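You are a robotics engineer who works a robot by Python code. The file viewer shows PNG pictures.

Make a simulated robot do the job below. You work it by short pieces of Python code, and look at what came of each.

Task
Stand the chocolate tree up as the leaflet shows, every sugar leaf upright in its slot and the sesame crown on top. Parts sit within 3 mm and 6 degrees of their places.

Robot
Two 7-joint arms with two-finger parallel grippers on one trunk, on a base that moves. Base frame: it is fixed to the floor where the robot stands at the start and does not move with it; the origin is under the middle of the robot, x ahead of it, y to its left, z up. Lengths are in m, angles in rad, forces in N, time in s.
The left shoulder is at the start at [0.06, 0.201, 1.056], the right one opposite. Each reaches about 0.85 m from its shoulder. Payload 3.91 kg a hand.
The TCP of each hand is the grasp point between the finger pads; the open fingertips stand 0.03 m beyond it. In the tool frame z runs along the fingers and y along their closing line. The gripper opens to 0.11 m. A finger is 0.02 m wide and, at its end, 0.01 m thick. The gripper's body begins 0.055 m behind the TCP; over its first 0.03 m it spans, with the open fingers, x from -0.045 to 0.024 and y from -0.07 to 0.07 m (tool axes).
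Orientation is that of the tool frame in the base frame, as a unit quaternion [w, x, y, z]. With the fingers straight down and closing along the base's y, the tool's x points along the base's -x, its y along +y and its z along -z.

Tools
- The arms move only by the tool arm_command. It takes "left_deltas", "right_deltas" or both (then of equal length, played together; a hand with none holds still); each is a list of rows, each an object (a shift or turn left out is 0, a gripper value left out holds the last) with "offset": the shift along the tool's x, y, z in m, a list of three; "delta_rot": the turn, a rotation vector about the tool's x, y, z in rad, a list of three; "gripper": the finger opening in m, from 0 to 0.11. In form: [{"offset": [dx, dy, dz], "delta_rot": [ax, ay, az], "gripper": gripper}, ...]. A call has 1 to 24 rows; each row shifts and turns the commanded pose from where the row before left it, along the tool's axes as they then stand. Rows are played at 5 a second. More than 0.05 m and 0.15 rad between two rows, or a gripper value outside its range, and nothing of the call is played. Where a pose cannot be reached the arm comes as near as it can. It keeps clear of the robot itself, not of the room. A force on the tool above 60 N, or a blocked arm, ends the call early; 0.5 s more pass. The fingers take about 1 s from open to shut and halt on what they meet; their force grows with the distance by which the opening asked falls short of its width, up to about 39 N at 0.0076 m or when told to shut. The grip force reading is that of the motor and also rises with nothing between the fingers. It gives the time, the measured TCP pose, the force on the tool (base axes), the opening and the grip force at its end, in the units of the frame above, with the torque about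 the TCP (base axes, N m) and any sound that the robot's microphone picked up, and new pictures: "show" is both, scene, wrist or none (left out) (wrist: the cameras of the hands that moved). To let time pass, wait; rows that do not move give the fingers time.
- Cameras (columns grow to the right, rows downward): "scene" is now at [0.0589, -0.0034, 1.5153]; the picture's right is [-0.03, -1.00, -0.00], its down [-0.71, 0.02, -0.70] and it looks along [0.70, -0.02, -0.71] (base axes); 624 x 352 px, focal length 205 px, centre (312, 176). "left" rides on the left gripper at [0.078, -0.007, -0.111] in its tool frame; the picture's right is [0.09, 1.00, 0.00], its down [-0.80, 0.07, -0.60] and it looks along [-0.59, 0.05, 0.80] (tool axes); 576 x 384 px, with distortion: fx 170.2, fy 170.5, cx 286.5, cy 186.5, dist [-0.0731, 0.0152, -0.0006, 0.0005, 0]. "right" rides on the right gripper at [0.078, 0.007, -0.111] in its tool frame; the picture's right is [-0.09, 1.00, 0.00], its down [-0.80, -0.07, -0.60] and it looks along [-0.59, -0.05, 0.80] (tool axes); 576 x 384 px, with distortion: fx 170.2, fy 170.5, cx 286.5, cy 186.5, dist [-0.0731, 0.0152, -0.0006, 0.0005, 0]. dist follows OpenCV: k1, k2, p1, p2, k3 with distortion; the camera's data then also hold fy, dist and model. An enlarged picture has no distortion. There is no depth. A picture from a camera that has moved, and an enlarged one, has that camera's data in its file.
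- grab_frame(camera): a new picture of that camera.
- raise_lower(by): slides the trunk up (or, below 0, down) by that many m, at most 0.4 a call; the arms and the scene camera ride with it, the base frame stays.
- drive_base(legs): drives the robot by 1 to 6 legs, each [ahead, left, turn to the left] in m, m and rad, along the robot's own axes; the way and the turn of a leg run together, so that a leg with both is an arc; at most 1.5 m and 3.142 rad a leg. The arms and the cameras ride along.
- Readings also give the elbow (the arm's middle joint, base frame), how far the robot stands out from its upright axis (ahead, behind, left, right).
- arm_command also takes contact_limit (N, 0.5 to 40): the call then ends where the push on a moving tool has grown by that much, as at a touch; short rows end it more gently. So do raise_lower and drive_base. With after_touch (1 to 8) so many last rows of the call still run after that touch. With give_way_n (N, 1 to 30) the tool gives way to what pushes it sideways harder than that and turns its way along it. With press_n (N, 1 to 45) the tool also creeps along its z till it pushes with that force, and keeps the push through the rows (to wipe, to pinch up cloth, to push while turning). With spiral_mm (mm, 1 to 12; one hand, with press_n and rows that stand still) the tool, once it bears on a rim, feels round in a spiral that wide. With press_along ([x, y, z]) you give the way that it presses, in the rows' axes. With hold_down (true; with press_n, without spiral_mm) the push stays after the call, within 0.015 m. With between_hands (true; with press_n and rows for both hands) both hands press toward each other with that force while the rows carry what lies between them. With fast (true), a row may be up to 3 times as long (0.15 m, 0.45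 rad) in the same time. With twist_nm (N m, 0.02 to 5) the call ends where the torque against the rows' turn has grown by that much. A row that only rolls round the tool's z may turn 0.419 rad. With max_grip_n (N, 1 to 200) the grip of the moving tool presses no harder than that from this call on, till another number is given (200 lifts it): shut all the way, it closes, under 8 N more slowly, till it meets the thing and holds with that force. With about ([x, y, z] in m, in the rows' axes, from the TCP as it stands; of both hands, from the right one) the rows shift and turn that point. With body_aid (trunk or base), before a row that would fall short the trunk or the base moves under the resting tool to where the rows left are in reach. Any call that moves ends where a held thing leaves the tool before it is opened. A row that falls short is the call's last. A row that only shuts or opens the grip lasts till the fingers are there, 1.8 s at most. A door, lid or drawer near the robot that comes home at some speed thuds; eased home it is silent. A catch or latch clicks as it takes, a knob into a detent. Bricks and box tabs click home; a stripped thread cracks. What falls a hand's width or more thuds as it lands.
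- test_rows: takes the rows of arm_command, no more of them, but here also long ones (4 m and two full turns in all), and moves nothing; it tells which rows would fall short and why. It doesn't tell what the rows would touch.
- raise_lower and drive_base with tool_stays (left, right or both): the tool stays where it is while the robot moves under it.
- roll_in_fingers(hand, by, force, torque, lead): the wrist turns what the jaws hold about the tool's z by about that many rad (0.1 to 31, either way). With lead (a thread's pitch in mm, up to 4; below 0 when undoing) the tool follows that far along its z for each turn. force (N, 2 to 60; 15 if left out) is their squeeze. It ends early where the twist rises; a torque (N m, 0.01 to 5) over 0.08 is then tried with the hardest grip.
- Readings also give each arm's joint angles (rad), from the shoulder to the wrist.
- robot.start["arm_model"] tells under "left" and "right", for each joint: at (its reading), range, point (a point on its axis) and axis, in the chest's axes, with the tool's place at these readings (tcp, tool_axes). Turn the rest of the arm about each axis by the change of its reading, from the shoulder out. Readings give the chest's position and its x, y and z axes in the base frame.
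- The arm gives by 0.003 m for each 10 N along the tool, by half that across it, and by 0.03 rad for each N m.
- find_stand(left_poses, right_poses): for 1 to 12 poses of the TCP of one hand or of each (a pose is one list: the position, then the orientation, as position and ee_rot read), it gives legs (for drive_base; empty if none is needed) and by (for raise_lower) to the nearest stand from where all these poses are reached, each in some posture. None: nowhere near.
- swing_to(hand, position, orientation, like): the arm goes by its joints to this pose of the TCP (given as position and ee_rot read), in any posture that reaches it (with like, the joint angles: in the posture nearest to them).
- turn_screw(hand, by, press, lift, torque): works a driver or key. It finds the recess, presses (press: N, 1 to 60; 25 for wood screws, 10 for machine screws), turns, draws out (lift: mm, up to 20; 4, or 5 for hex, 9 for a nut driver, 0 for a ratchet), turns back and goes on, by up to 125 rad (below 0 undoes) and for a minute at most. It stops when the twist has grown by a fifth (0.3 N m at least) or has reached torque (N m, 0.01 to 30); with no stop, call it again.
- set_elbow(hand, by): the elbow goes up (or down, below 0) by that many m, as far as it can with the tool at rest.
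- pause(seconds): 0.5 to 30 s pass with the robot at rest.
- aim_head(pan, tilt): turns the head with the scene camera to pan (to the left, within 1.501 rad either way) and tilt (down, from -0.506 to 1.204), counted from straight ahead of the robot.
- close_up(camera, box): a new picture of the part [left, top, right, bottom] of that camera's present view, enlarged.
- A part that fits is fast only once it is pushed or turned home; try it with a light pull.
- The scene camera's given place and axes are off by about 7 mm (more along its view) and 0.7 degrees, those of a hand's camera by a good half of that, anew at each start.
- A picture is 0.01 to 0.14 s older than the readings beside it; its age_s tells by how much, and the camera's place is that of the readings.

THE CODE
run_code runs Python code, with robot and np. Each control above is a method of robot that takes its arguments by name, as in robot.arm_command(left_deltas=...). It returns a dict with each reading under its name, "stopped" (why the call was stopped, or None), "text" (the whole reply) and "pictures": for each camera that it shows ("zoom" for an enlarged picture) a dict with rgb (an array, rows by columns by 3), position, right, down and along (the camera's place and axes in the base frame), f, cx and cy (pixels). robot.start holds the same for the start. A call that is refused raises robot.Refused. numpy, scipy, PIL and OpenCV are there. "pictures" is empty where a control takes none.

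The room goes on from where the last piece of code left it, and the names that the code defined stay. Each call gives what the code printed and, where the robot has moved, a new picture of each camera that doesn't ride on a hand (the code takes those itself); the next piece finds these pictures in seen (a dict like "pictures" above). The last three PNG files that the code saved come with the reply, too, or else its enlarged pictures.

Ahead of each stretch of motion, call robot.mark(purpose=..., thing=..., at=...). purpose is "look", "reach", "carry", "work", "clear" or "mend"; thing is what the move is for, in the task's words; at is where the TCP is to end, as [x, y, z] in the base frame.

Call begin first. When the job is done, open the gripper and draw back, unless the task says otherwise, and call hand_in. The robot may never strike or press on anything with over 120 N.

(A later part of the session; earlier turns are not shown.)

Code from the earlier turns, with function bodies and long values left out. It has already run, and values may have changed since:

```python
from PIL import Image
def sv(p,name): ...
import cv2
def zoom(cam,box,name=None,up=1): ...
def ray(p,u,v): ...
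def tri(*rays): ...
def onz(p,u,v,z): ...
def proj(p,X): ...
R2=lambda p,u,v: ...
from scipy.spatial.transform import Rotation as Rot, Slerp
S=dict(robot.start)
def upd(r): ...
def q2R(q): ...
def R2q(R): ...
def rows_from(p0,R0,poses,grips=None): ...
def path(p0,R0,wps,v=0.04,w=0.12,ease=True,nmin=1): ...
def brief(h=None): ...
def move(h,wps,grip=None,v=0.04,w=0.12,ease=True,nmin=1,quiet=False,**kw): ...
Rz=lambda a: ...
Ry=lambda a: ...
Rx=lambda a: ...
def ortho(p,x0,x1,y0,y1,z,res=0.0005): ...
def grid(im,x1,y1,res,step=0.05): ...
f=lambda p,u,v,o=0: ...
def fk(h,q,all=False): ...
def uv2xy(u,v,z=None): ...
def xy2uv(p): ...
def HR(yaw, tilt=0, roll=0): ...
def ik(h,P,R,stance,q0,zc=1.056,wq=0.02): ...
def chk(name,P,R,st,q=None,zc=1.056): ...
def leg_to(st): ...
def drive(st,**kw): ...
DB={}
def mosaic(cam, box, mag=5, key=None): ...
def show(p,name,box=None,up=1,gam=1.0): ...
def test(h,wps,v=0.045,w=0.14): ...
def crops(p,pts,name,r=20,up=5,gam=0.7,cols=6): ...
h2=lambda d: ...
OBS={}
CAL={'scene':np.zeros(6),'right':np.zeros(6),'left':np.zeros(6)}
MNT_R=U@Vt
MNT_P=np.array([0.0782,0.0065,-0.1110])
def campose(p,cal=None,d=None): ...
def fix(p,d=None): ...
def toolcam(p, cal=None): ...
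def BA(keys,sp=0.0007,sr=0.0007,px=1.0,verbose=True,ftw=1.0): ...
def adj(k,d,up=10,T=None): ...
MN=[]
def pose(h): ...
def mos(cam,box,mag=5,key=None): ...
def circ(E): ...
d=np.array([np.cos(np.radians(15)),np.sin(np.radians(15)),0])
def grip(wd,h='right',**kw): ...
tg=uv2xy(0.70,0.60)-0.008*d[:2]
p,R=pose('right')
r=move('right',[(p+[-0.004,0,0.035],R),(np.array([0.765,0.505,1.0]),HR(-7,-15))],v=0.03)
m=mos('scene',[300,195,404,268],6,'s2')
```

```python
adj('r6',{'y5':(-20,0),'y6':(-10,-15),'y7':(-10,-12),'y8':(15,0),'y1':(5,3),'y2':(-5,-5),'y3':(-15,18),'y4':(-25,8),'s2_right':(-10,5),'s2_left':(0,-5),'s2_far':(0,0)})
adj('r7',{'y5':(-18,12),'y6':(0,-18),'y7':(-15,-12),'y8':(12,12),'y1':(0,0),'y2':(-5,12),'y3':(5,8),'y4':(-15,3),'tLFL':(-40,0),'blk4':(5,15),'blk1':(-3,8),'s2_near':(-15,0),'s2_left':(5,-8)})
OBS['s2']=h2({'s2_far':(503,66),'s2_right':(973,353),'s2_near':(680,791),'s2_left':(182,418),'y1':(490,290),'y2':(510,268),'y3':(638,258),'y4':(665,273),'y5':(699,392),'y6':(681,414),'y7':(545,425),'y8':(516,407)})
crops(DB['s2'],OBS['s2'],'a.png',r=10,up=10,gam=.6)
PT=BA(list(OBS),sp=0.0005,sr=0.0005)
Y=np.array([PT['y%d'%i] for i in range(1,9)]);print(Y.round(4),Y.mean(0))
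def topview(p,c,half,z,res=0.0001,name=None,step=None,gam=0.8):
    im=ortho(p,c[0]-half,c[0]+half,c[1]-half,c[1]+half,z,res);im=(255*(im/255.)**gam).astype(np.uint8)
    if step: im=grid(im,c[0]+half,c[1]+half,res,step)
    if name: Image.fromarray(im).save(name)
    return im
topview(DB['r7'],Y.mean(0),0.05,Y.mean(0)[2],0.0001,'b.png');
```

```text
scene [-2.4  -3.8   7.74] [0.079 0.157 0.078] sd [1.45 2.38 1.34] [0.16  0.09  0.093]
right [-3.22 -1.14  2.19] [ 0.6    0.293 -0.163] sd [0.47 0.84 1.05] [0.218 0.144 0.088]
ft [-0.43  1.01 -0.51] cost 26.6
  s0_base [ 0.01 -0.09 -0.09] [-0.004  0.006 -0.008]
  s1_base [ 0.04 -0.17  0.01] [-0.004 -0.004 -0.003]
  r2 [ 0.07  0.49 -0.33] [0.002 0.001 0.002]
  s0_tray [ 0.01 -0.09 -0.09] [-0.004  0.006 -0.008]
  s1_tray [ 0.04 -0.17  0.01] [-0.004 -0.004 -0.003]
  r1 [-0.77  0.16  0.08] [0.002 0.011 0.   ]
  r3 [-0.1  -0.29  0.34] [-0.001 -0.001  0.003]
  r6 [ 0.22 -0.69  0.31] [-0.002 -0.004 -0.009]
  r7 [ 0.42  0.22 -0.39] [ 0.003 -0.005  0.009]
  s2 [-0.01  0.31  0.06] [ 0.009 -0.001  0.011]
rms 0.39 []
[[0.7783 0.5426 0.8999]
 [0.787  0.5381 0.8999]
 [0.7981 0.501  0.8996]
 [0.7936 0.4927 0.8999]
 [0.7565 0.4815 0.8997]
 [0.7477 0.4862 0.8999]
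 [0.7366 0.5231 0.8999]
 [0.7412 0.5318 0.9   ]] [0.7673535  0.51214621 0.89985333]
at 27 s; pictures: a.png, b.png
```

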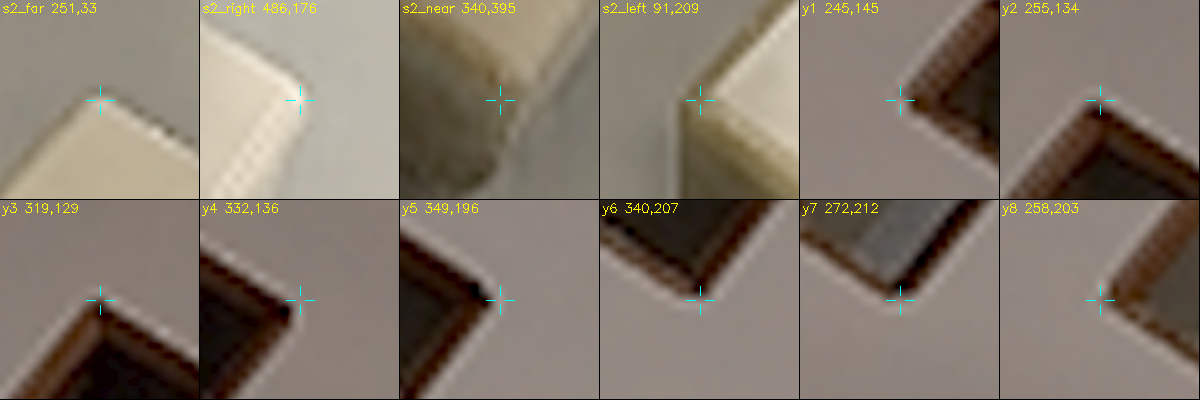

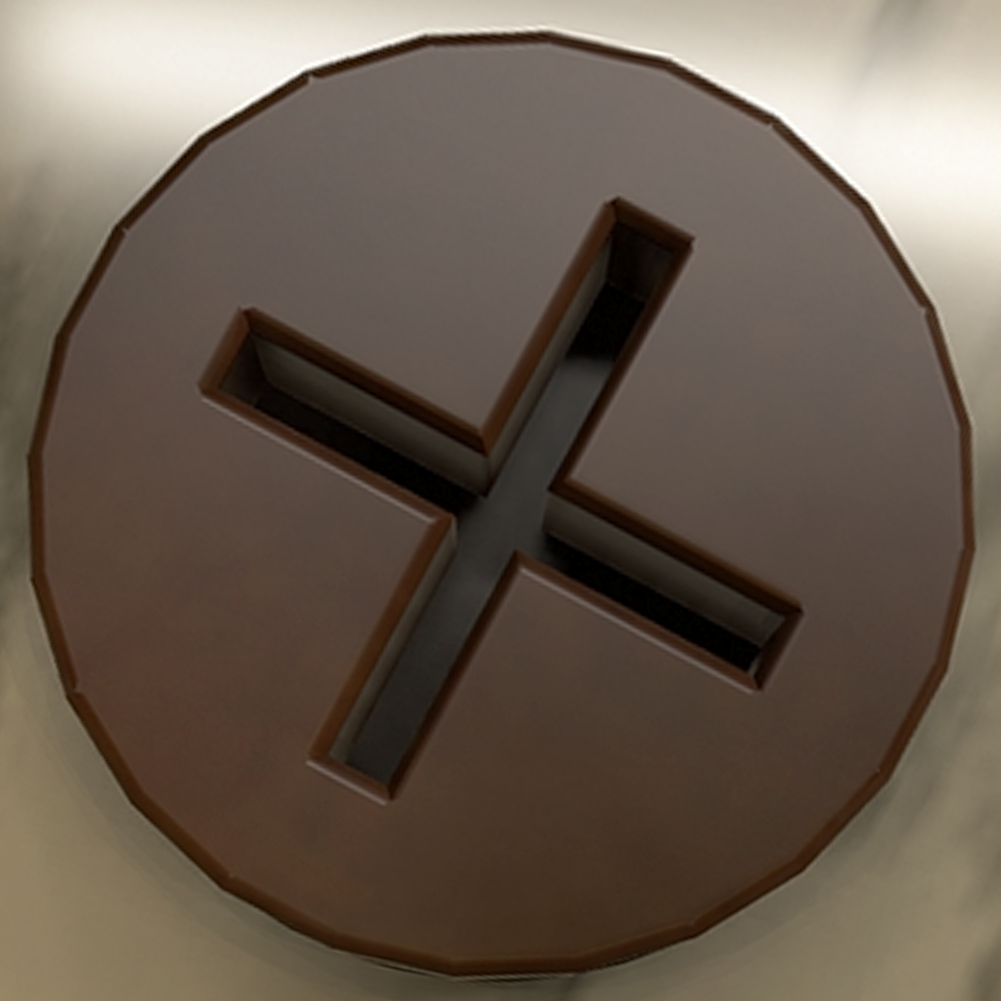

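```python
TC=Y.mean(0).copy();TH=-28.3
robot.mark(purpose='reach',thing='dark trunk plate',at=[0.73,-0.145,0.91])
r=move('right',[(uv2xy(0.76,0.425,1.05),HR(-7,-18))])
stP1=np.r_[uv2xy(0.25,0.10),np.radians(13)]
r=drive(stP1)
m=mos('right',[130,20,440,225],5,'r8');show(m,'a.png',gam=0.8)
m=mos('scene',[330,160,520,300],6,'s3');show(m,'b.png')
```

```text
right p [0.8049, 0.3272, 1.0492] q [-0.155, 0.063, 0.986, 0.011] F [0.4, 0.1, 0.8] M [0.0, -0.01, 0.0] w 0.11 g 0.1 J [-0.197, 0.469, -0.536, 1.401, -0.075, 1.539, 0.098] el [0.5695, 0.325, 1.3502]
t 29.1 stopped None base [0.3053, 0.5456, 0.225] chest [0.3063, 0.5487, 1.056]
 err mm [-2.5 -0.2 -0.9] deg [ 0.04 -0.21 -0.12]
right p [0.7624, -0.1523, 1.0498] q [-0.154, 0.061, 0.986, 0.011] F [0.1, 0.0, -1.3] M [-0.02, -0.01, -0.03] w 0.11 g 0.0 J [-0.197, 0.471, -0.536, 1.401, -0.075, 1.539, 0.096] el [0.5274, -0.1532, 1.3494]
t 32.3 stopped None base [0.2622, 0.0702, 0.228] chest [0.2617, 0.0692, 1.0558]
at 32 s; pictures: scene, a.png, b.png
```

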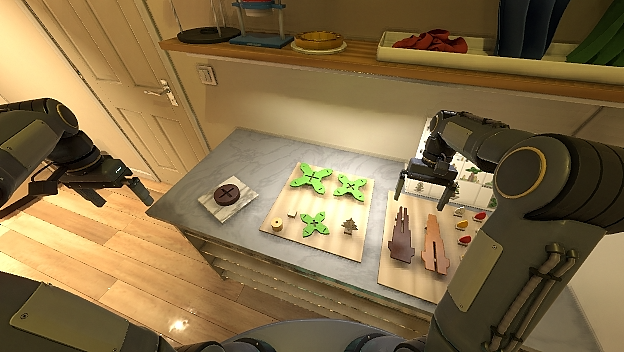

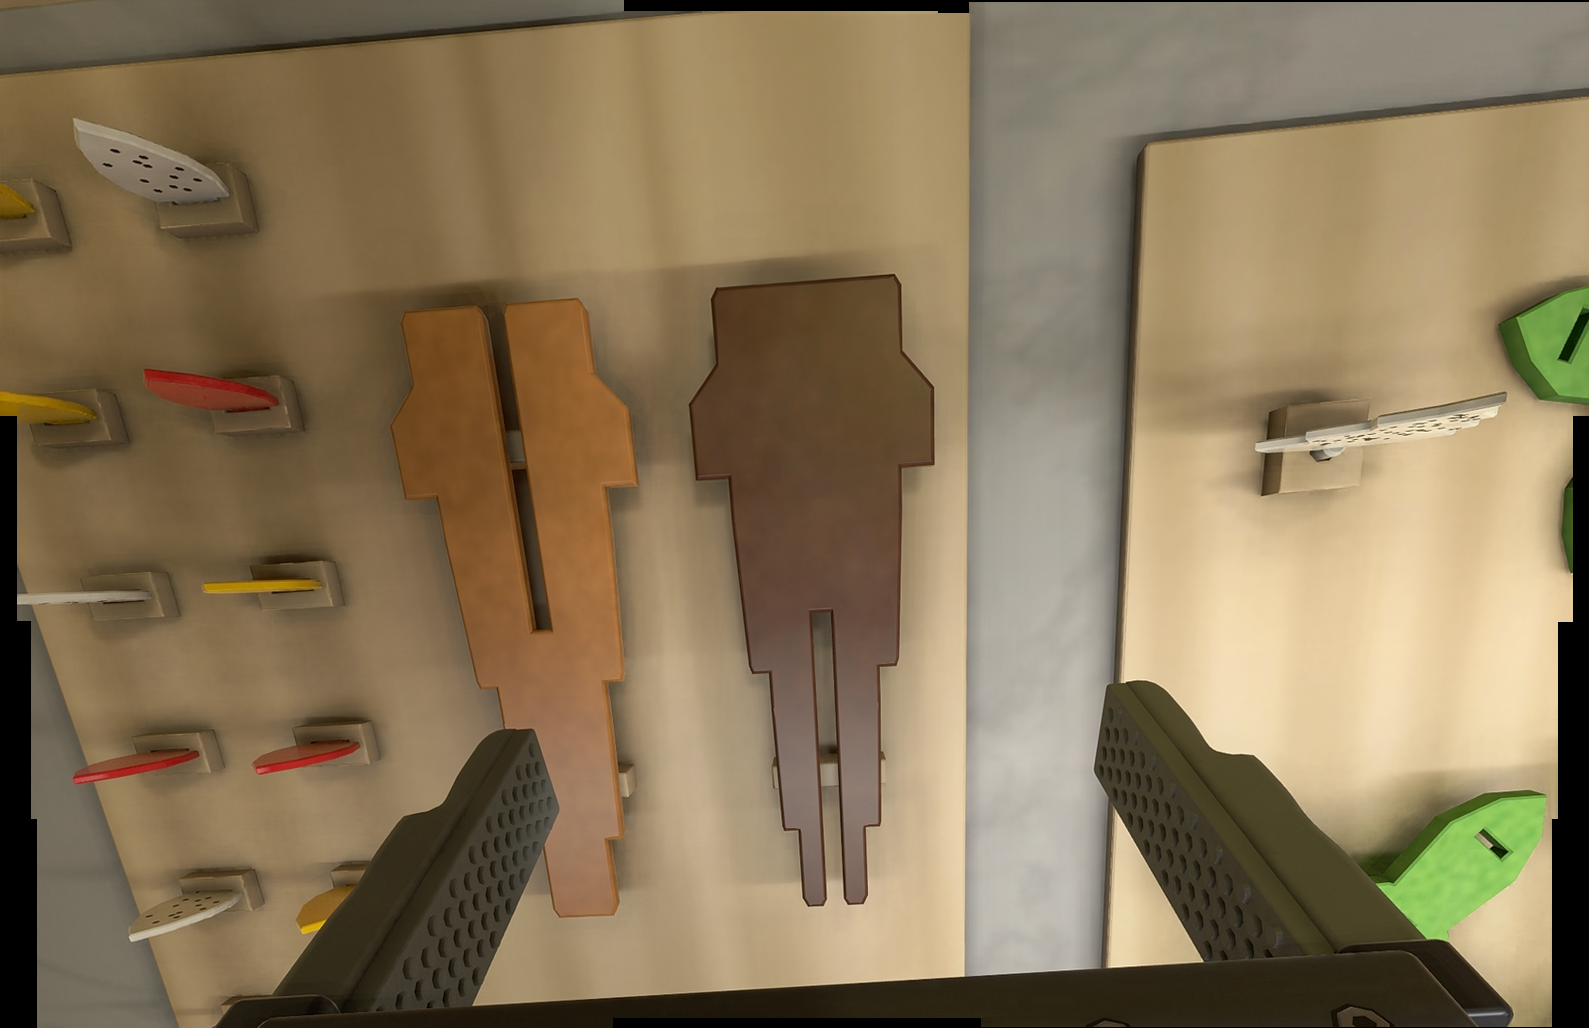

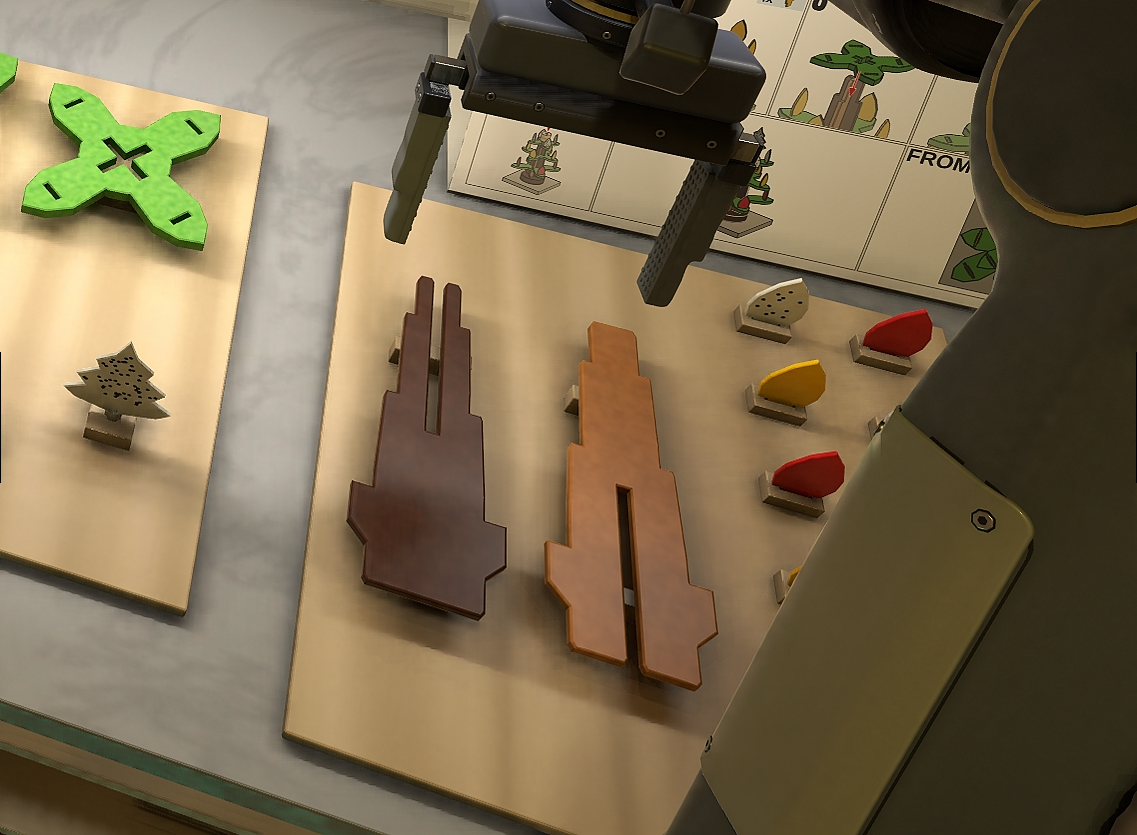

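```python
OBS['r8']={'dA1':(697,480),'dA2':(934,464),'dB1':(752,672),'dB2':(897,664),'dC1':(784,829),'dC2':(880,825),'dS1':(810,609),'dS2':(833,609),'dW1':(690,403),'dW2':(934,386),
 'mA1':(404,499),'mA2':(638,485),'mB1':(480,688),'mB2':(623,680),'mS1':(533,631),'mS2':(552,630),'tLFR':(1146,145),'crown':(1504,398)}
OBS['s3']={'dA1':(506,528),'dA2':(351,481),'dB1':(482,419),'dB2':(385,392),'dC1':(470,329),'dC2':(405,314),'dS1':(439,435),'dS2':(425,431),'dW1':(506,567),'dW2':(347,519),
 'mA1':(714,591),'mA2':(546,541),'mB1':(674,471),'mB2':(568,445),'mS1':(631,488),'mS2':(617,484),'tLFR':(186,610),'tLBR':(268,118),'crown':(132,343)}
crops(DB['r8'],OBS['r8'],'a.png',r=10,up=10,gam=.6);crops(DB['s3'],OBS['s3'],'b.png',r=10,up=10,gam=.6)
PT=BA(list(OBS),sp=0.0005,sr=0.0005)
for n in OBS['r8']: print(n,PT[n].round(4))
```

```text
scene [-2.82 -4.49  7.6 ] [0.052 0.177 0.082] sd [1.22 2.17 1.02] [0.146 0.077 0.079]
right [-3.02 -1.28  2.38] [ 0.55   0.229 -0.163] sd [0.41 0.8  0.88] [0.2   0.124 0.07 ]
ft [-0.44  0.92 -0.56] cost 30.5
  s0_base [-0.02 -0.14 -0.11] [-0.006  0.008 -0.009]
  s1_base [ 0.05 -0.22 -0.04] [-0.004 -0.001 -0.006]
  r2 [ 0.06  0.52 -0.34] [0.002 0.001 0.002]
  s0_tray [-0.02 -0.14 -0.11] [-0.006  0.008 -0.009]
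  s1_tray [ 0.05 -0.22 -0.04] [-0.004 -0.001 -0.006]
  r1 [-0.88  0.2   0.15] [0.001 0.012 0.   ]
  r3 [-0.05 -0.32  0.35] [-0.001 -0.001  0.002]
  r6 [ 0.21 -0.75  0.3 ] [-0.002 -0.003 -0.008]
  r7 [ 0.47  0.3  -0.29] [ 0.005 -0.005  0.008]
  s2 [-0.08  0.21  0.  ] [0.006 0.003 0.008]
  r8 [-0.01 -0.08 -0.16] [-0.002 -0.001 -0.001]
  s3 [0.08 0.19 0.14] [ 0.005 -0.009  0.006]
rms 0.37 []
dA1 [ 0.6808 -0.1778  0.8892]
dA2 [ 0.6924 -0.0988  0.8888]
dB1 [ 0.7467 -0.174   0.8885]
dB2 [ 0.7547 -0.1218  0.8873]
dC1 [ 0.807  -0.1747  0.8908]
dC2 [ 0.8138 -0.1385  0.8868]
dS1 [ 0.7295 -0.1486  0.8909]
dS2 [ 0.7311 -0.1409  0.8905]
dW1 [ 0.6581 -0.1742  0.8902]
dW2 [ 0.6695 -0.0953  0.8887]
mA1 [ 0.666  -0.2773  0.89  ]
mA2 [ 0.678  -0.198   0.8882]
mB1 [ 0.7322 -0.2724  0.8911]
mB2 [ 0.7404 -0.2211  0.8865]
mS1 [ 0.7168 -0.247   0.8913]
mS2 [ 0.7179 -0.2402  0.8912]
tLFR [ 0.6124 -0.0153  0.868 ]
crown [0.713  0.0313 0.9548]
at 32 s; pictures: a.png, b.png
```

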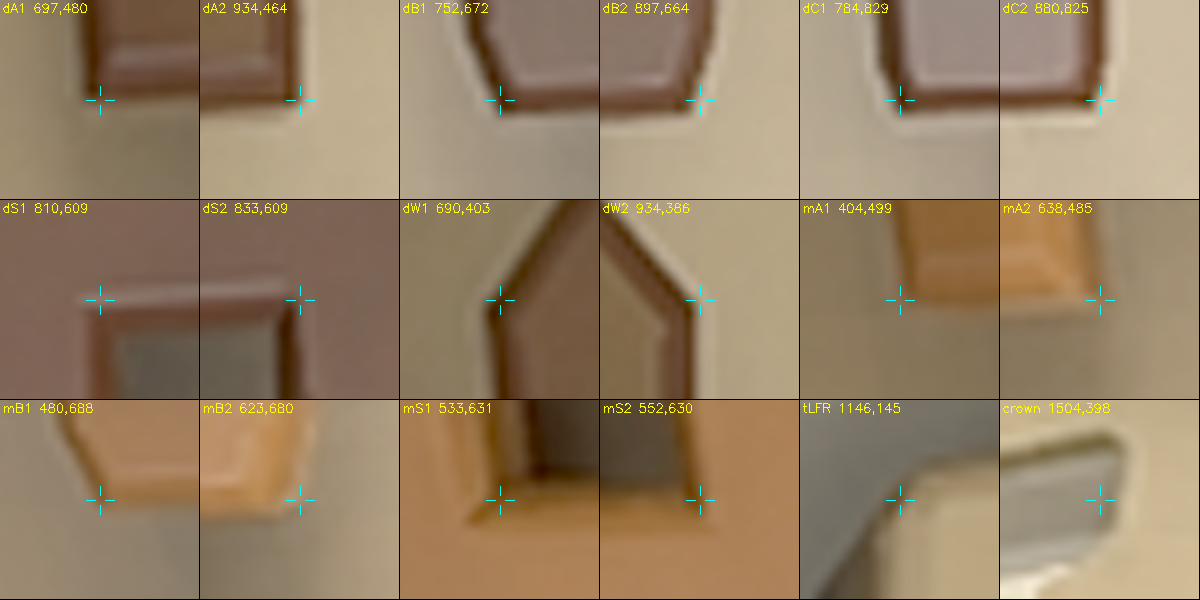

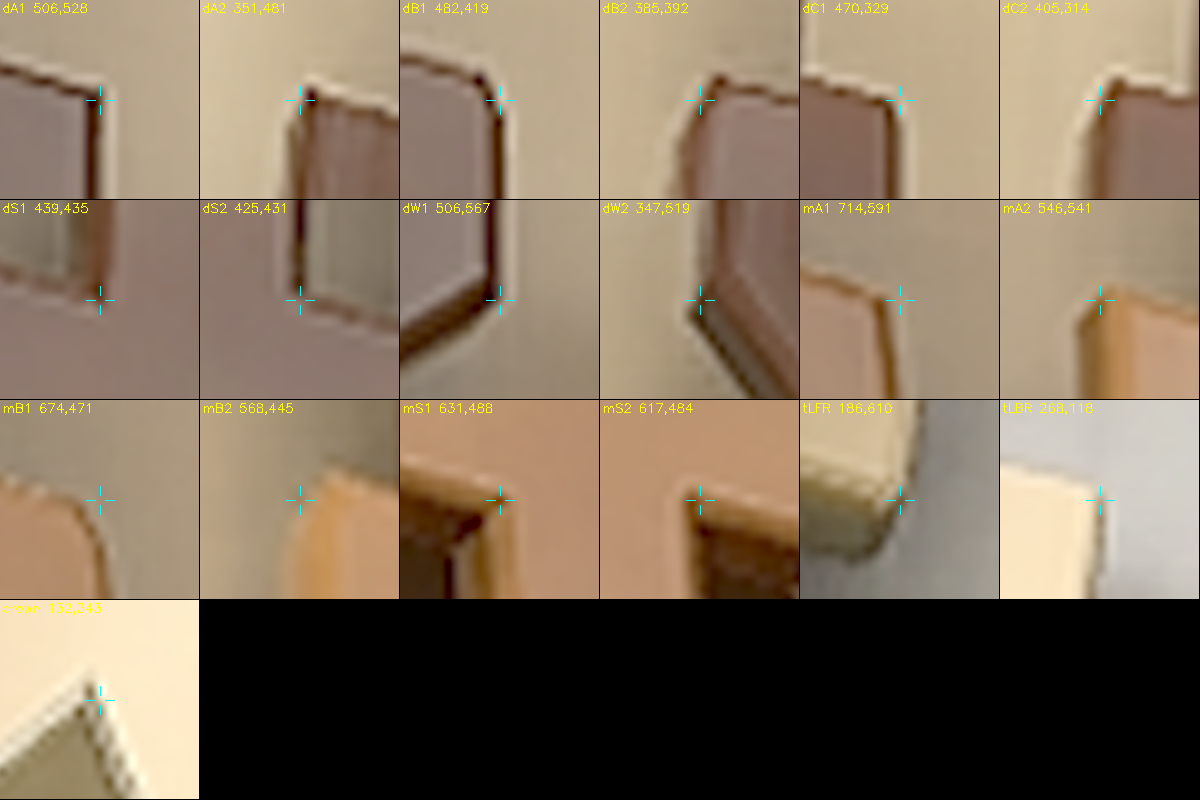

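```python
def planeview(p,O,ex,ey,xr,yr,res=0.0002,name=None,step=None,gam=0.8):
    # picture of the plane O+a*ex+b*ey; a to the right, b upward
    a=np.arange(xr[0],xr[1],res);b=np.arange(yr[1],yr[0],-res);A,B=np.meshgrid(a,b)
    D=np.array(O)+A[...,None]*np.array(ex)+B[...,None]*np.array(ey)-p['position']
    zz=D@p['along'];u=p['cx']+p['f']*(D@p['right'])/zz;v=p['cy']+p['f']*(D@p['down'])/zz
    im=cv2.remap(p['rgb'],u.astype(np.float32),v.astype(np.float32),cv2.INTER_CUBIC);im=(255*(im/255.)**gam).astype(np.uint8)
    if step:
        ov=im.copy()
        for x in np.arange(np.ceil(xr[0]/step-1e-9)*step,xr[1],step):
            c=int(round((x-xr[0])/res));cv2.line(ov,(c,0),(c,im.shape[0]),(0,200,255) if abs(x)>1e-6 else (255,0,255),1);cv2.putText(im,'%d'%round(x*1e3),(c+2,11),0,0.38,(255,255,255),1);cv2.putText(ov,'%d'%round(x*1e3),(c+2,11),0,0.38,(255,255,255),1)
        for y in np.arange(np.ceil(yr[0]/step-1e-9)*step,yr[1],step):
            c=int(round((yr[1]-y)/res));cv2.line(ov,(0,c),(im.shape[1],c),(0,200,255) if abs(y)>1e-6 else (255,0,255),1);cv2.putText(im,'%d'%round(y*1e3),(2,c-2),0,0.38,(255,255,255),1);cv2.putText(ov,'%d'%round(y*1e3),(2,c-2),0,0.38,(255,255,255),1)
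        im=cv2.addWeighted(im,0.55,ov,0.45,0)
    if name: Image.fromarray(im).save(name)
    return im
dv=lambda a:np.array([np.cos(np.radians(a)),np.sin(np.radians(a)),0.])
m=DB['r8'];z=0.8888
g=lambda u,v:onz(m,u,v,z)
b1=(g(716,288)+g(896,274))/2;t1=(g(805,907)+g(866,904))/2;a1=np.degrees(np.arctan2(*(t1-b1)[[1,0]]));print(b1,t1,a1,np.linalg.norm(t1-b1))
b2=(g(405,312)+g(581,298))/2;t2=(g(557,917)+g(616,915))/2;a2=np.degrees(np.arctan2(*(t2-b2)[[1,0]]));print(b2,t2,a2,np.linalg.norm(t2-b2))
i1=planeview(m,b1,dv(a1-90),dv(a1),(-.05,.05),(-.01,.23),0.0002,step=0.01);i2=planeview(m,b2,dv(a2-90),dv(a2),(-.05,.05),(-.01,.23),0.0002,step=0.01)
Image.fromarray(np.hstack([i1,i2])).save('a.png')
```

```text
[ 0.63219206 -0.13024592  0.8888    ] [ 0.84286418 -0.16165344  0.8888    ] -8.479344445157642 0.2130004138913139
[ 0.61762886 -0.22931879  0.8888    ] [ 0.82789509 -0.26102743  0.8888    ] -8.575720238469252 0.21264366200644425
at 32 s; pictures: a.png
```

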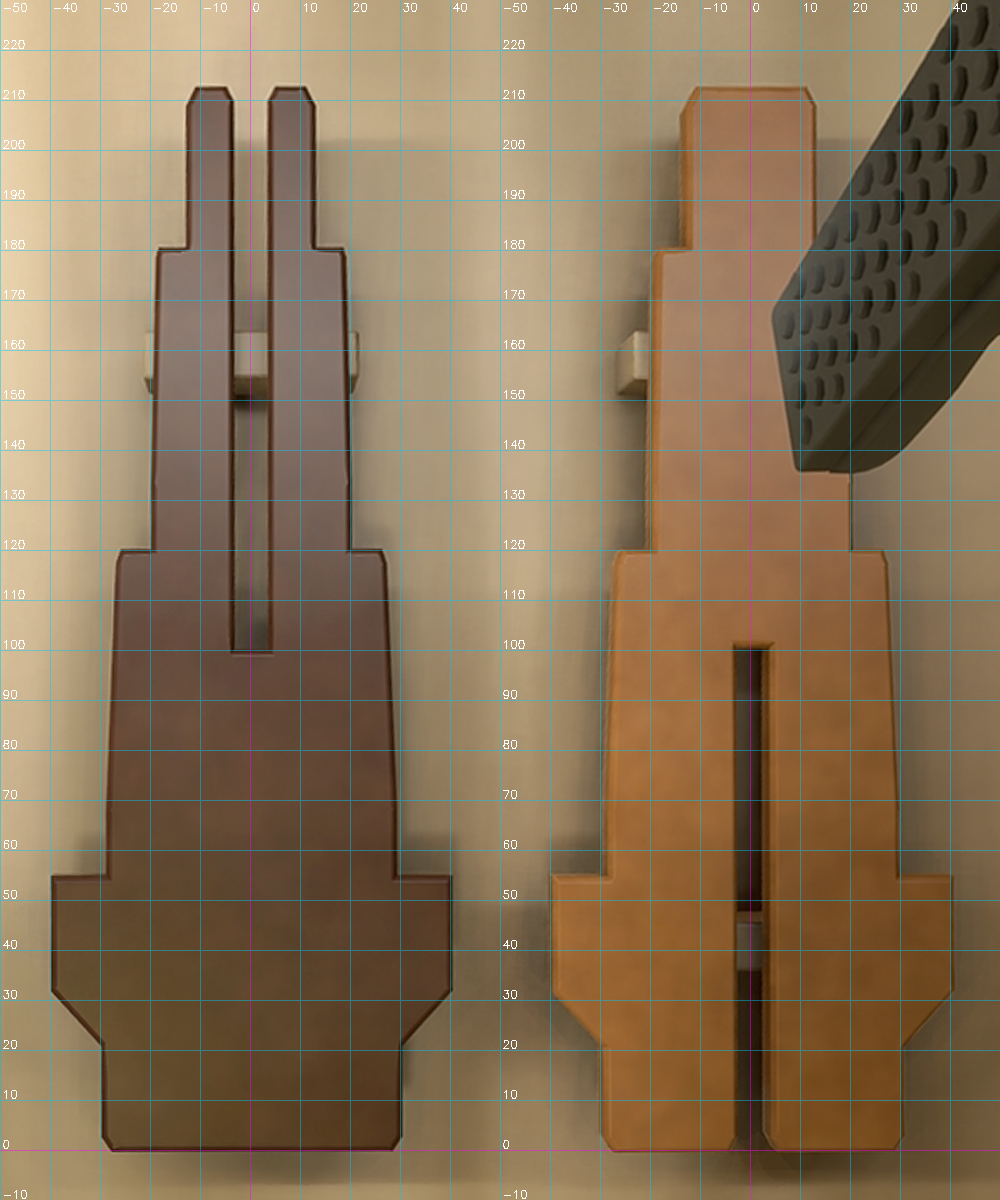

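```python
A=np.array(MN);print((A[:,:3]*1e3).round(1),np.degrees(A[:,3:]).round(2));print(A[:,:3].mean(0)*1e3,A[:,:3].std(0)*1e3,np.degrees(A[:,3:].mean(0)),np.degrees(A[:,3:].std(0)))
sav={k:v.copy() for k,v in CAL.items()}
PT2=BA(list(OBS),sp=0.002,sr=0.001)
for k in OBS:
    p=DB[k]
    if p['cam']=='right':
        Rm=np.array(p['raw'][1:]).T;R=Rm@MNT_R.T;print(k,((np.array(p['S']['right_position'])-(p['raw'][0]-R@MNT_P))*1e3).round(1))
CAL.update(sav);PT=BA(list(OBS),sp=0.0005,sr=0.0005,verbose=False)
```

```text
[[-2.2  0.6  0.7]
 [-1.7 -1.3  0.2]
 [ 0.1 -0.1  0.2]
 [-0.2 -2.5 -0.1]
 [-0.7 -0.5  0.2]
 [-0.1 -1.7  1. ]
 [ 1.2 -1.4  1.4]
 [ 0.5 -2.6 -0.9]
 [-0.2 -1.1 -0.1]
 [-1.4 -1.6 -0.6]] [[-0.08  0.03 -0.05]
 [-0.03  0.12  0.04]
 [-0.01 -0.06  0.04]
 [ 0.19  0.05  0.05]
 [ 0.11  0.03  0.11]
 [-0.04 -0.01  0.1 ]
 [-0.04  0.01 -0.06]
 [-0.    0.08 -0.06]
 [ 0.05  0.03  0.12]
 [-0.12  0.07  0.18]]
[-0.45781753 -1.22183117  0.19977266] [0.98412556 0.96758554 0.65337599] [0.00277835 0.03349395 0.04676626] [0.08713216 0.04776231 0.07904121]
scene [-2.36 -2.73  6.39] [0.169 0.162 0.102] sd [2.13 2.89 2.45] [0.194 0.128 0.125]
right [-2.83 -1.87  2.29] [ 0.376  0.161 -0.152] sd [0.51 0.86 1.73] [0.231 0.156 0.101]
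ft [-0.42  0.99 -0.34] cost 22.7
  s0_base [ 0.08 -0.37 -0.86] [-0.     0.017 -0.02 ]
  s1_base [ 0.52 -0.14 -0.25] [ 0.002 -0.005 -0.001]
  r2 [ 0.18  0.69 -0.2 ] [-0.006 -0.009 -0.006]
  s0_tray [ 0.08 -0.37 -0.86] [-0.     0.017 -0.02 ]
  s1_tray [ 0.52 -0.14 -0.25] [ 0.002 -0.005 -0.001]
  r1 [-1.7   0.27  0.52] [0.001 0.009 0.007]
  r3 [ 0.04 -0.36  0.92] [-0.001  0.007  0.018]
  r6 [ 0.39 -0.86  0.23] [-0.007 -0.003 -0.011]
  r7 [ 0.51  0.28 -0.77] [0.012 0.002 0.005]
  s2 [0.19 0.58 0.19] [ 0.001 -0.005  0.011]
  r8 [-0.29 -0.55 -0.37] [-0.003 -0.    -0.002]
  s3 [-0.05  0.45  0.59] [ 0.001 -0.009  0.007]
rms 0.35 []
r2 [2.  1.3 0.2]
r1 [ 0.2  0.4 -0.1]
r3 [ 1.9 -0.8  0.6]
r6 [-0.1 -2.7  0.6]
r7 [ 0.1 -1.1  0.1]
r8 [ 1.1 -1.5 -0.3]
at 32 s; pictures: none, as the robot has not moved
```

```python
MNT_P=np.array([0.0783,0.0073,-0.1111]);MN.clear()
PT=BA(list(OBS),sp=0.0007,sr=0.0005,verbose=False);print(CAL['right'][:3]*1e3,np.degrees(CAL['right'][3:]))
Y=np.array([PT['y%d'%i] for i in range(1,9)]);TC=Y.mean(0);print(TC)
m=DB['r8'];z=0.8888
b1=(g(716,288)+g(896,274))/2;t1=(g(805,907)+g(866,904))/2;a1=np.degrees(np.arctan2(*(t1-b1)[[1,0]]));print(b1,a1)
Rp=HR(a1,-18)
cp=b1+0.088*dv(a1);cp[2]=0.887
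G1=cp-0.015*Rp[:,2]
test('right',[(G1-0.04*Rp[:,2],Rp),(G1,Rp)])
robot.mark(purpose='reach',thing='dark trunk plate',at=[float(x) for x in G1])
r=move('right',[(G1-0.035*Rp[:,2],Rp)],grip=0.078,v=0.035)
m=mos('right',[170,30,410,225],5,'r9');show(m,'a.png',gam=0.7)
i1=planeview(m,b1,dv(a1-90),dv(a1),(-.05,.05),(-.01,.15),0.0002,step=0.01,name='b.png')
```

```text
[-3.70329027 -1.36494128  2.29880789] [ 0.48797478  0.19293189 -0.16309092]
[0.76763138 0.51133078 0.89987924]
[ 0.63225281 -0.13112651  0.8888    ] -8.489002635782422
every row is in reach
right p [0.7367, -0.1442, 0.9334] q [-0.159, 0.075, 0.984, 0.011] F [-0.5, 0.4, -1.0] M [0.0, 0.0, -0.02] w 0.078 g 0.1 J [-0.124, 0.576, -0.518, 1.653, -0.04, 1.183, 0.098] el [0.5615, -0.1486, 1.331]
t 33.7 stopped None base [0.2622, 0.0703, 0.228] chest [0.2619, 0.0695, 1.0558]
 err mm [ 0.   0.4 -1.8] deg [-0.05  0.24 -0.26]
at 34 s; pictures: scene, a.png, b.png
```

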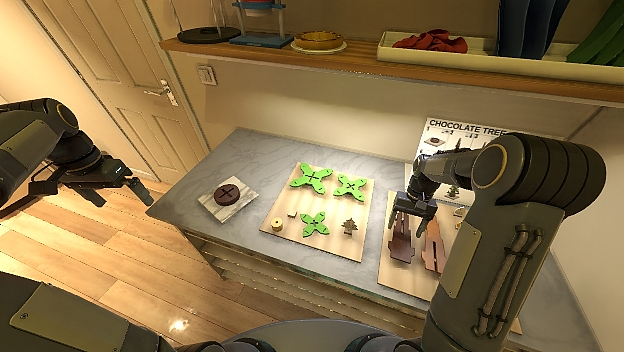

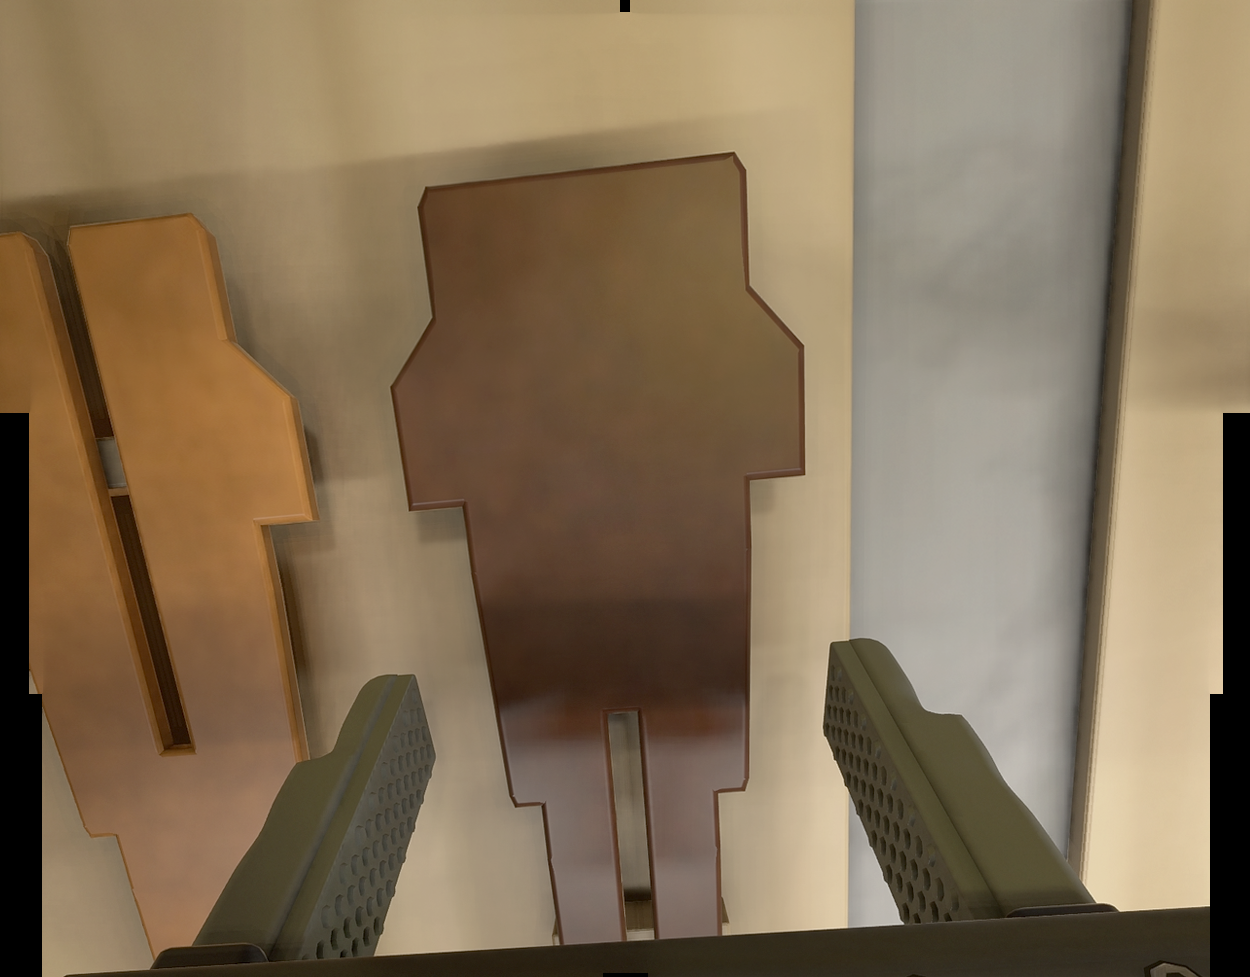

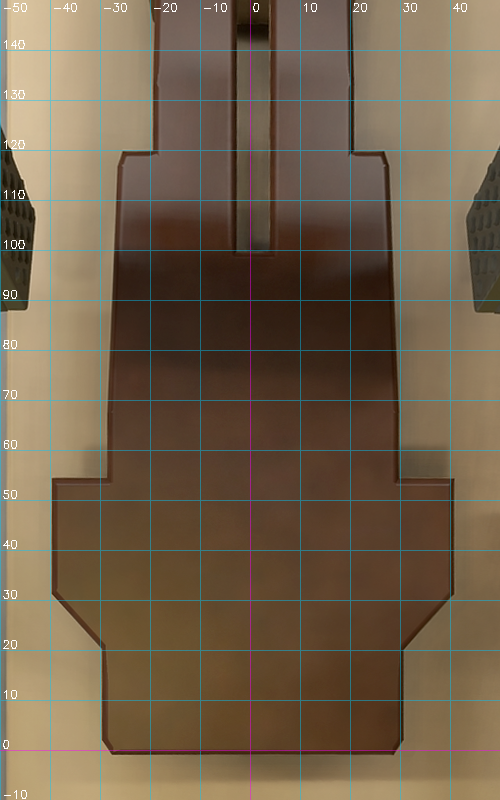

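```python
r=move('right',[(G1+0.0004*dv(a1-90),Rp)],v=0.015,contact_limit=8)
r=grip(0.0,max_grip_n=22)
m=mos('right',[170,10,410,225],5,'r10');show(m,'a.png',gam=0.7)
```

```text
right p [0.7242, -0.1442, 0.9011] q [-0.156, 0.07, 0.985, 0.01] F [0.0, 0.1, 0.2] M [-0.01, 0.0, 0.0] w 0.078 g 0.0 J [-0.101, 0.609, -0.51, 1.719, -0.033, 1.075, 0.082] el [0.5694, -0.146, 1.3243]
t 35.4 stopped None base [0.2622, 0.0703, 0.228] chest [0.2619, 0.0695, 1.0558]
 err mm [ 2.2  0.8 -0.1] deg [-0.09 -0.16  0.4 ]
right p [0.7243, -0.1444, 0.9015] q [-0.155, 0.07, 0.985, 0.011] F [-0.2, -0.8, 1.9] M [0.04, -0.02, 0.0] w 0.0543 g 20.9 J [-0.101, 0.607, -0.508, 1.721, -0.033, 1.073, 0.08] el [0.5692, -0.1452, 1.3229]
t 37.2 stopped None base [0.2622, 0.0703, 0.228] chest [0.2618, 0.0695, 1.0558]
at 37 s; pictures: scene, a.png
```

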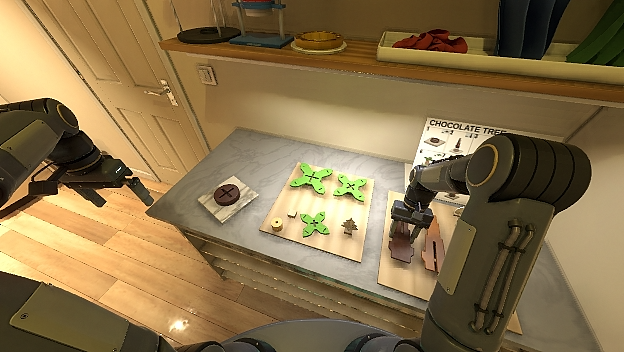

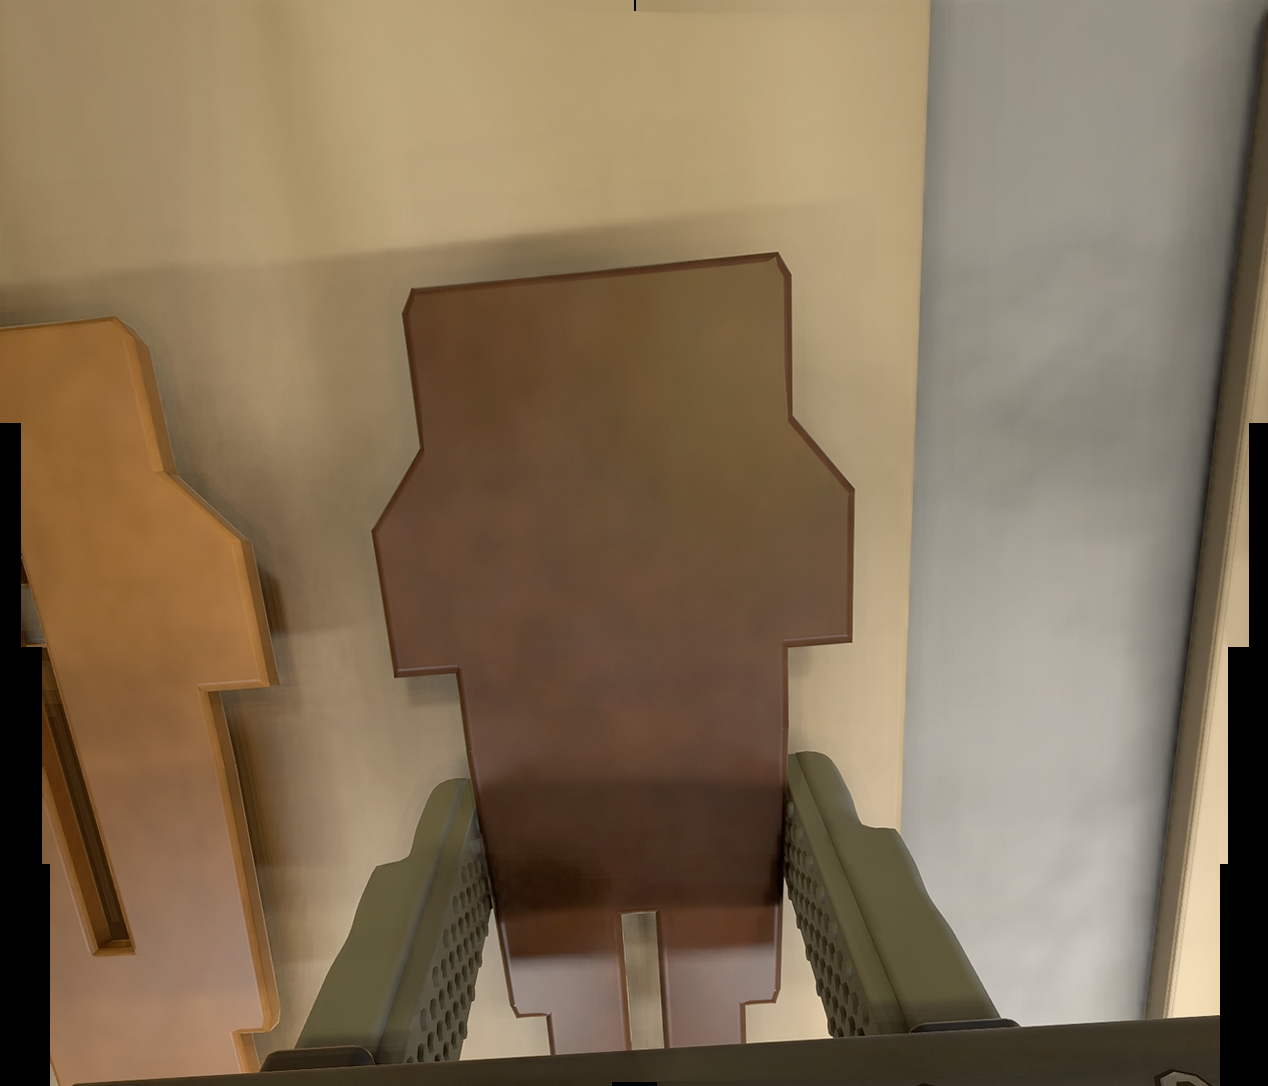

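```python
def eq(P,R,st):
    # pose that, at the present stance, is the same relative to the robot as (P,R) is at stance st
    x,y,h=S['robot x, y, heading'];B=Rz(np.degrees(h-st[2]))
    return B@(np.array(P)-[st[0],st[1],0])+[x,y,0],B@R
def simik(wps,st,q):
    p,R=wps[0]
    for P,Rr in wps[1:]:
        for a,b in path(p,R,[(P,Rr)],0.03,0.1,False): q,e,mg,el=ik('right',a,b,st,q,wq=0.05)
        print('  ',q.round(2),'e %.3f m %.2f'%(e,mg),xy2uv(el).round(2),el[2].round(2));p,R=P,Rr
    return q
p,R=pose('right')
for yaw,st in[(TH,np.r_[uv2xy(0.24,0.62),np.radians(13)]),(TH,np.r_[uv2xy(0.20,0.70),np.radians(-7)]),(TH+90,np.r_[uv2xy(0.25,0.36),np.radians(13)]),(TH+90,np.r_[uv2xy(0.25,0.50),np.radians(13)])]:
    Rq=HR(yaw,72);W=[(p+[0,0,0.08],R)]+[eq(np.r_[TC[:2],z]-0.015*Rq[:,2],Rq,st) for z in(1.06,1.22,1.10,0.97)]
    print(yaw,xy2uv(st));test('right',W)
    simik([(p,R)]+W,S['robot x, y, heading'],np.array(S['right_joint angles']))
```

```text
-28.3 [0.24 0.62]
every row is in reach
   [-0.18  0.47 -0.53  1.65 -0.08  1.29  0.12] e 0.000 m 0.72 [ 0.54 -0.09] 1.35
   [-1.17  0.55 -0.54  2.27 -1.54  1.21  2.49] e 0.000 m 0.38 [0.42 0.01] 1.38
   [-1.31  0.18 -0.53  2.   -1.44  1.47  1.89] e 0.000 m 0.53 [ 0.41 -0.12] 1.39
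   [-1.2   0.42 -0.54  2.23 -1.5   1.28  2.33] e 0.000 m 0.43 [ 0.42 -0.04] 1.39
   [-1.04  0.87 -0.48  2.3  -1.64  1.13  2.87] e 0.000 m 0.13 [0.45 0.1 ] 1.34
-28.3 [0.2 0.7]
every row is in reach
   [-0.18  0.47 -0.53  1.65 -0.08  1.29  0.12] e 0.000 m 0.72 [ 0.54 -0.09] 1.35
   [-1.24  0.68 -0.71  2.14 -1.8   0.85  2.51] e 0.000 m 0.49 [0.41 0.05] 1.37
   [-1.39  0.33 -0.73  1.89 -1.47  1.    1.79] e 0.000 m 0.76 [ 0.4  -0.07] 1.39
   [-1.28  0.56 -0.72  2.1  -1.71  0.88  2.32] e 0.000 m 0.55 [0.4  0.01] 1.38
   [-1.09  0.95 -0.6   2.17 -1.98  0.92  2.9 ] e 0.000 m 0.10 [0.44 0.13] 1.33
61.7 [0.25 0.36]
every row is in reach
   [-0.18  0.47 -0.53  1.65 -0.08  1.29  0.12] e 0.000 m 0.72 [ 0.54 -0.09] 1.35
   [ 0.05  0.6   0.57  2.05 -0.2  -0.39 -0.51] e 0.000 m 0.60 [ 0.59 -0.1 ] 1.32
   [-0.05  0.3   0.6   1.81 -0.07  0.08 -0.39] e 0.000 m 0.85 [ 0.51 -0.13] 1.36
   [ 0.03  0.51  0.59  2.01 -0.17 -0.27 -0.46] e 0.000 m 0.64 [ 0.57 -0.11] 1.33
   [ 0.08  0.85  0.48  2.08 -0.31 -0.61 -0.57] e 0.000 m 0.57 [ 0.65 -0.07] 1.26
61.7 [0.25 0.5 ]
every row is in reach
   [-0.18  0.47 -0.53  1.65 -0.08  1.29  0.12] e 0.000 m 0.72 [ 0.54 -0.09] 1.35
   [-0.07  0.24 -0.03  2.29  1.96  0.63 -2.73] e 0.001 m 0.27 [ 0.49 -0.14] 1.37
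   [-0.15 -0.06  0.09  2.01  1.07  0.48 -1.56] e 0.001 m 0.64 [ 0.4  -0.19] 1.37
   [-0.08  0.14  0.01  2.24  1.8   0.54 -2.49] e 0.001 m 0.41 [ 0.46 -0.16] 1.37
   [-0.26  0.59 -0.39  2.32  2.14  1.   -3.  ] e 0.003 m 0.00 [ 0.56 -0.05] 1.34
at 37 s; pictures: scene
```

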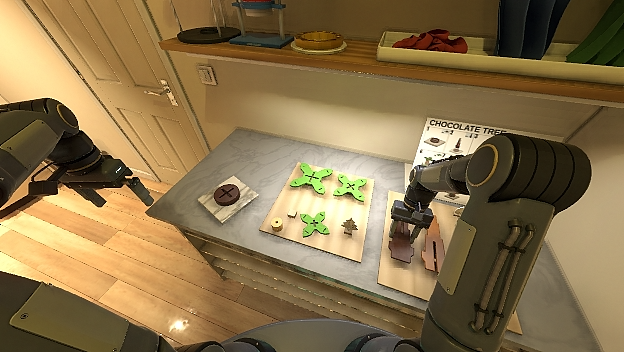

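```python
stA=np.r_[uv2xy(0.23,0.58),np.radians(13)]
R1=HR(TH,72)
robot.mark(purpose='carry',thing='dark trunk plate',at=[float(x) for x in np.r_[TC[:2],0.97]-0.015*R1[:,2]])
p,R=pose('right')
Pq,Rq=eq(np.r_[TC[:2],1.095]-0.015*R1[:,2],R1,stA)
mid=Slerp([0,1],Rot.from_matrix([R,Rq]))(0.45).as_matrix()
r=move('right',[(p+[0,0,0.045],R),(np.r_[(0.7*p+0.3*Pq)[:2],1.05],mid),(Pq,Rq)],v=0.03,w=0.11)
m=mos('right',[170,10,410,225],5,'r11');show(m,'a.png',gam=0.7)
```

```text
right p [0.7176, 0.0401, 1.0999] q [0.569, 0.196, 0.786, -0.144] F [0.9, -0.3, 0.2] M [-0.02, 0.01, -0.03] w 0.0543 g 20.5 J [-1.206, 0.545, -0.531, 2.103, -1.436, 1.25, 2.306] el [0.4136, -0.0484, 1.3842]
t 41.8 stopped None base [0.2622, 0.0703, 0.228] chest [0.2626, 0.07, 1.0558]
 err mm [-1.3 -0.9  0. ] deg [-0.09  0.09  0.06]
at 42 s; pictures: scene, a.png
```

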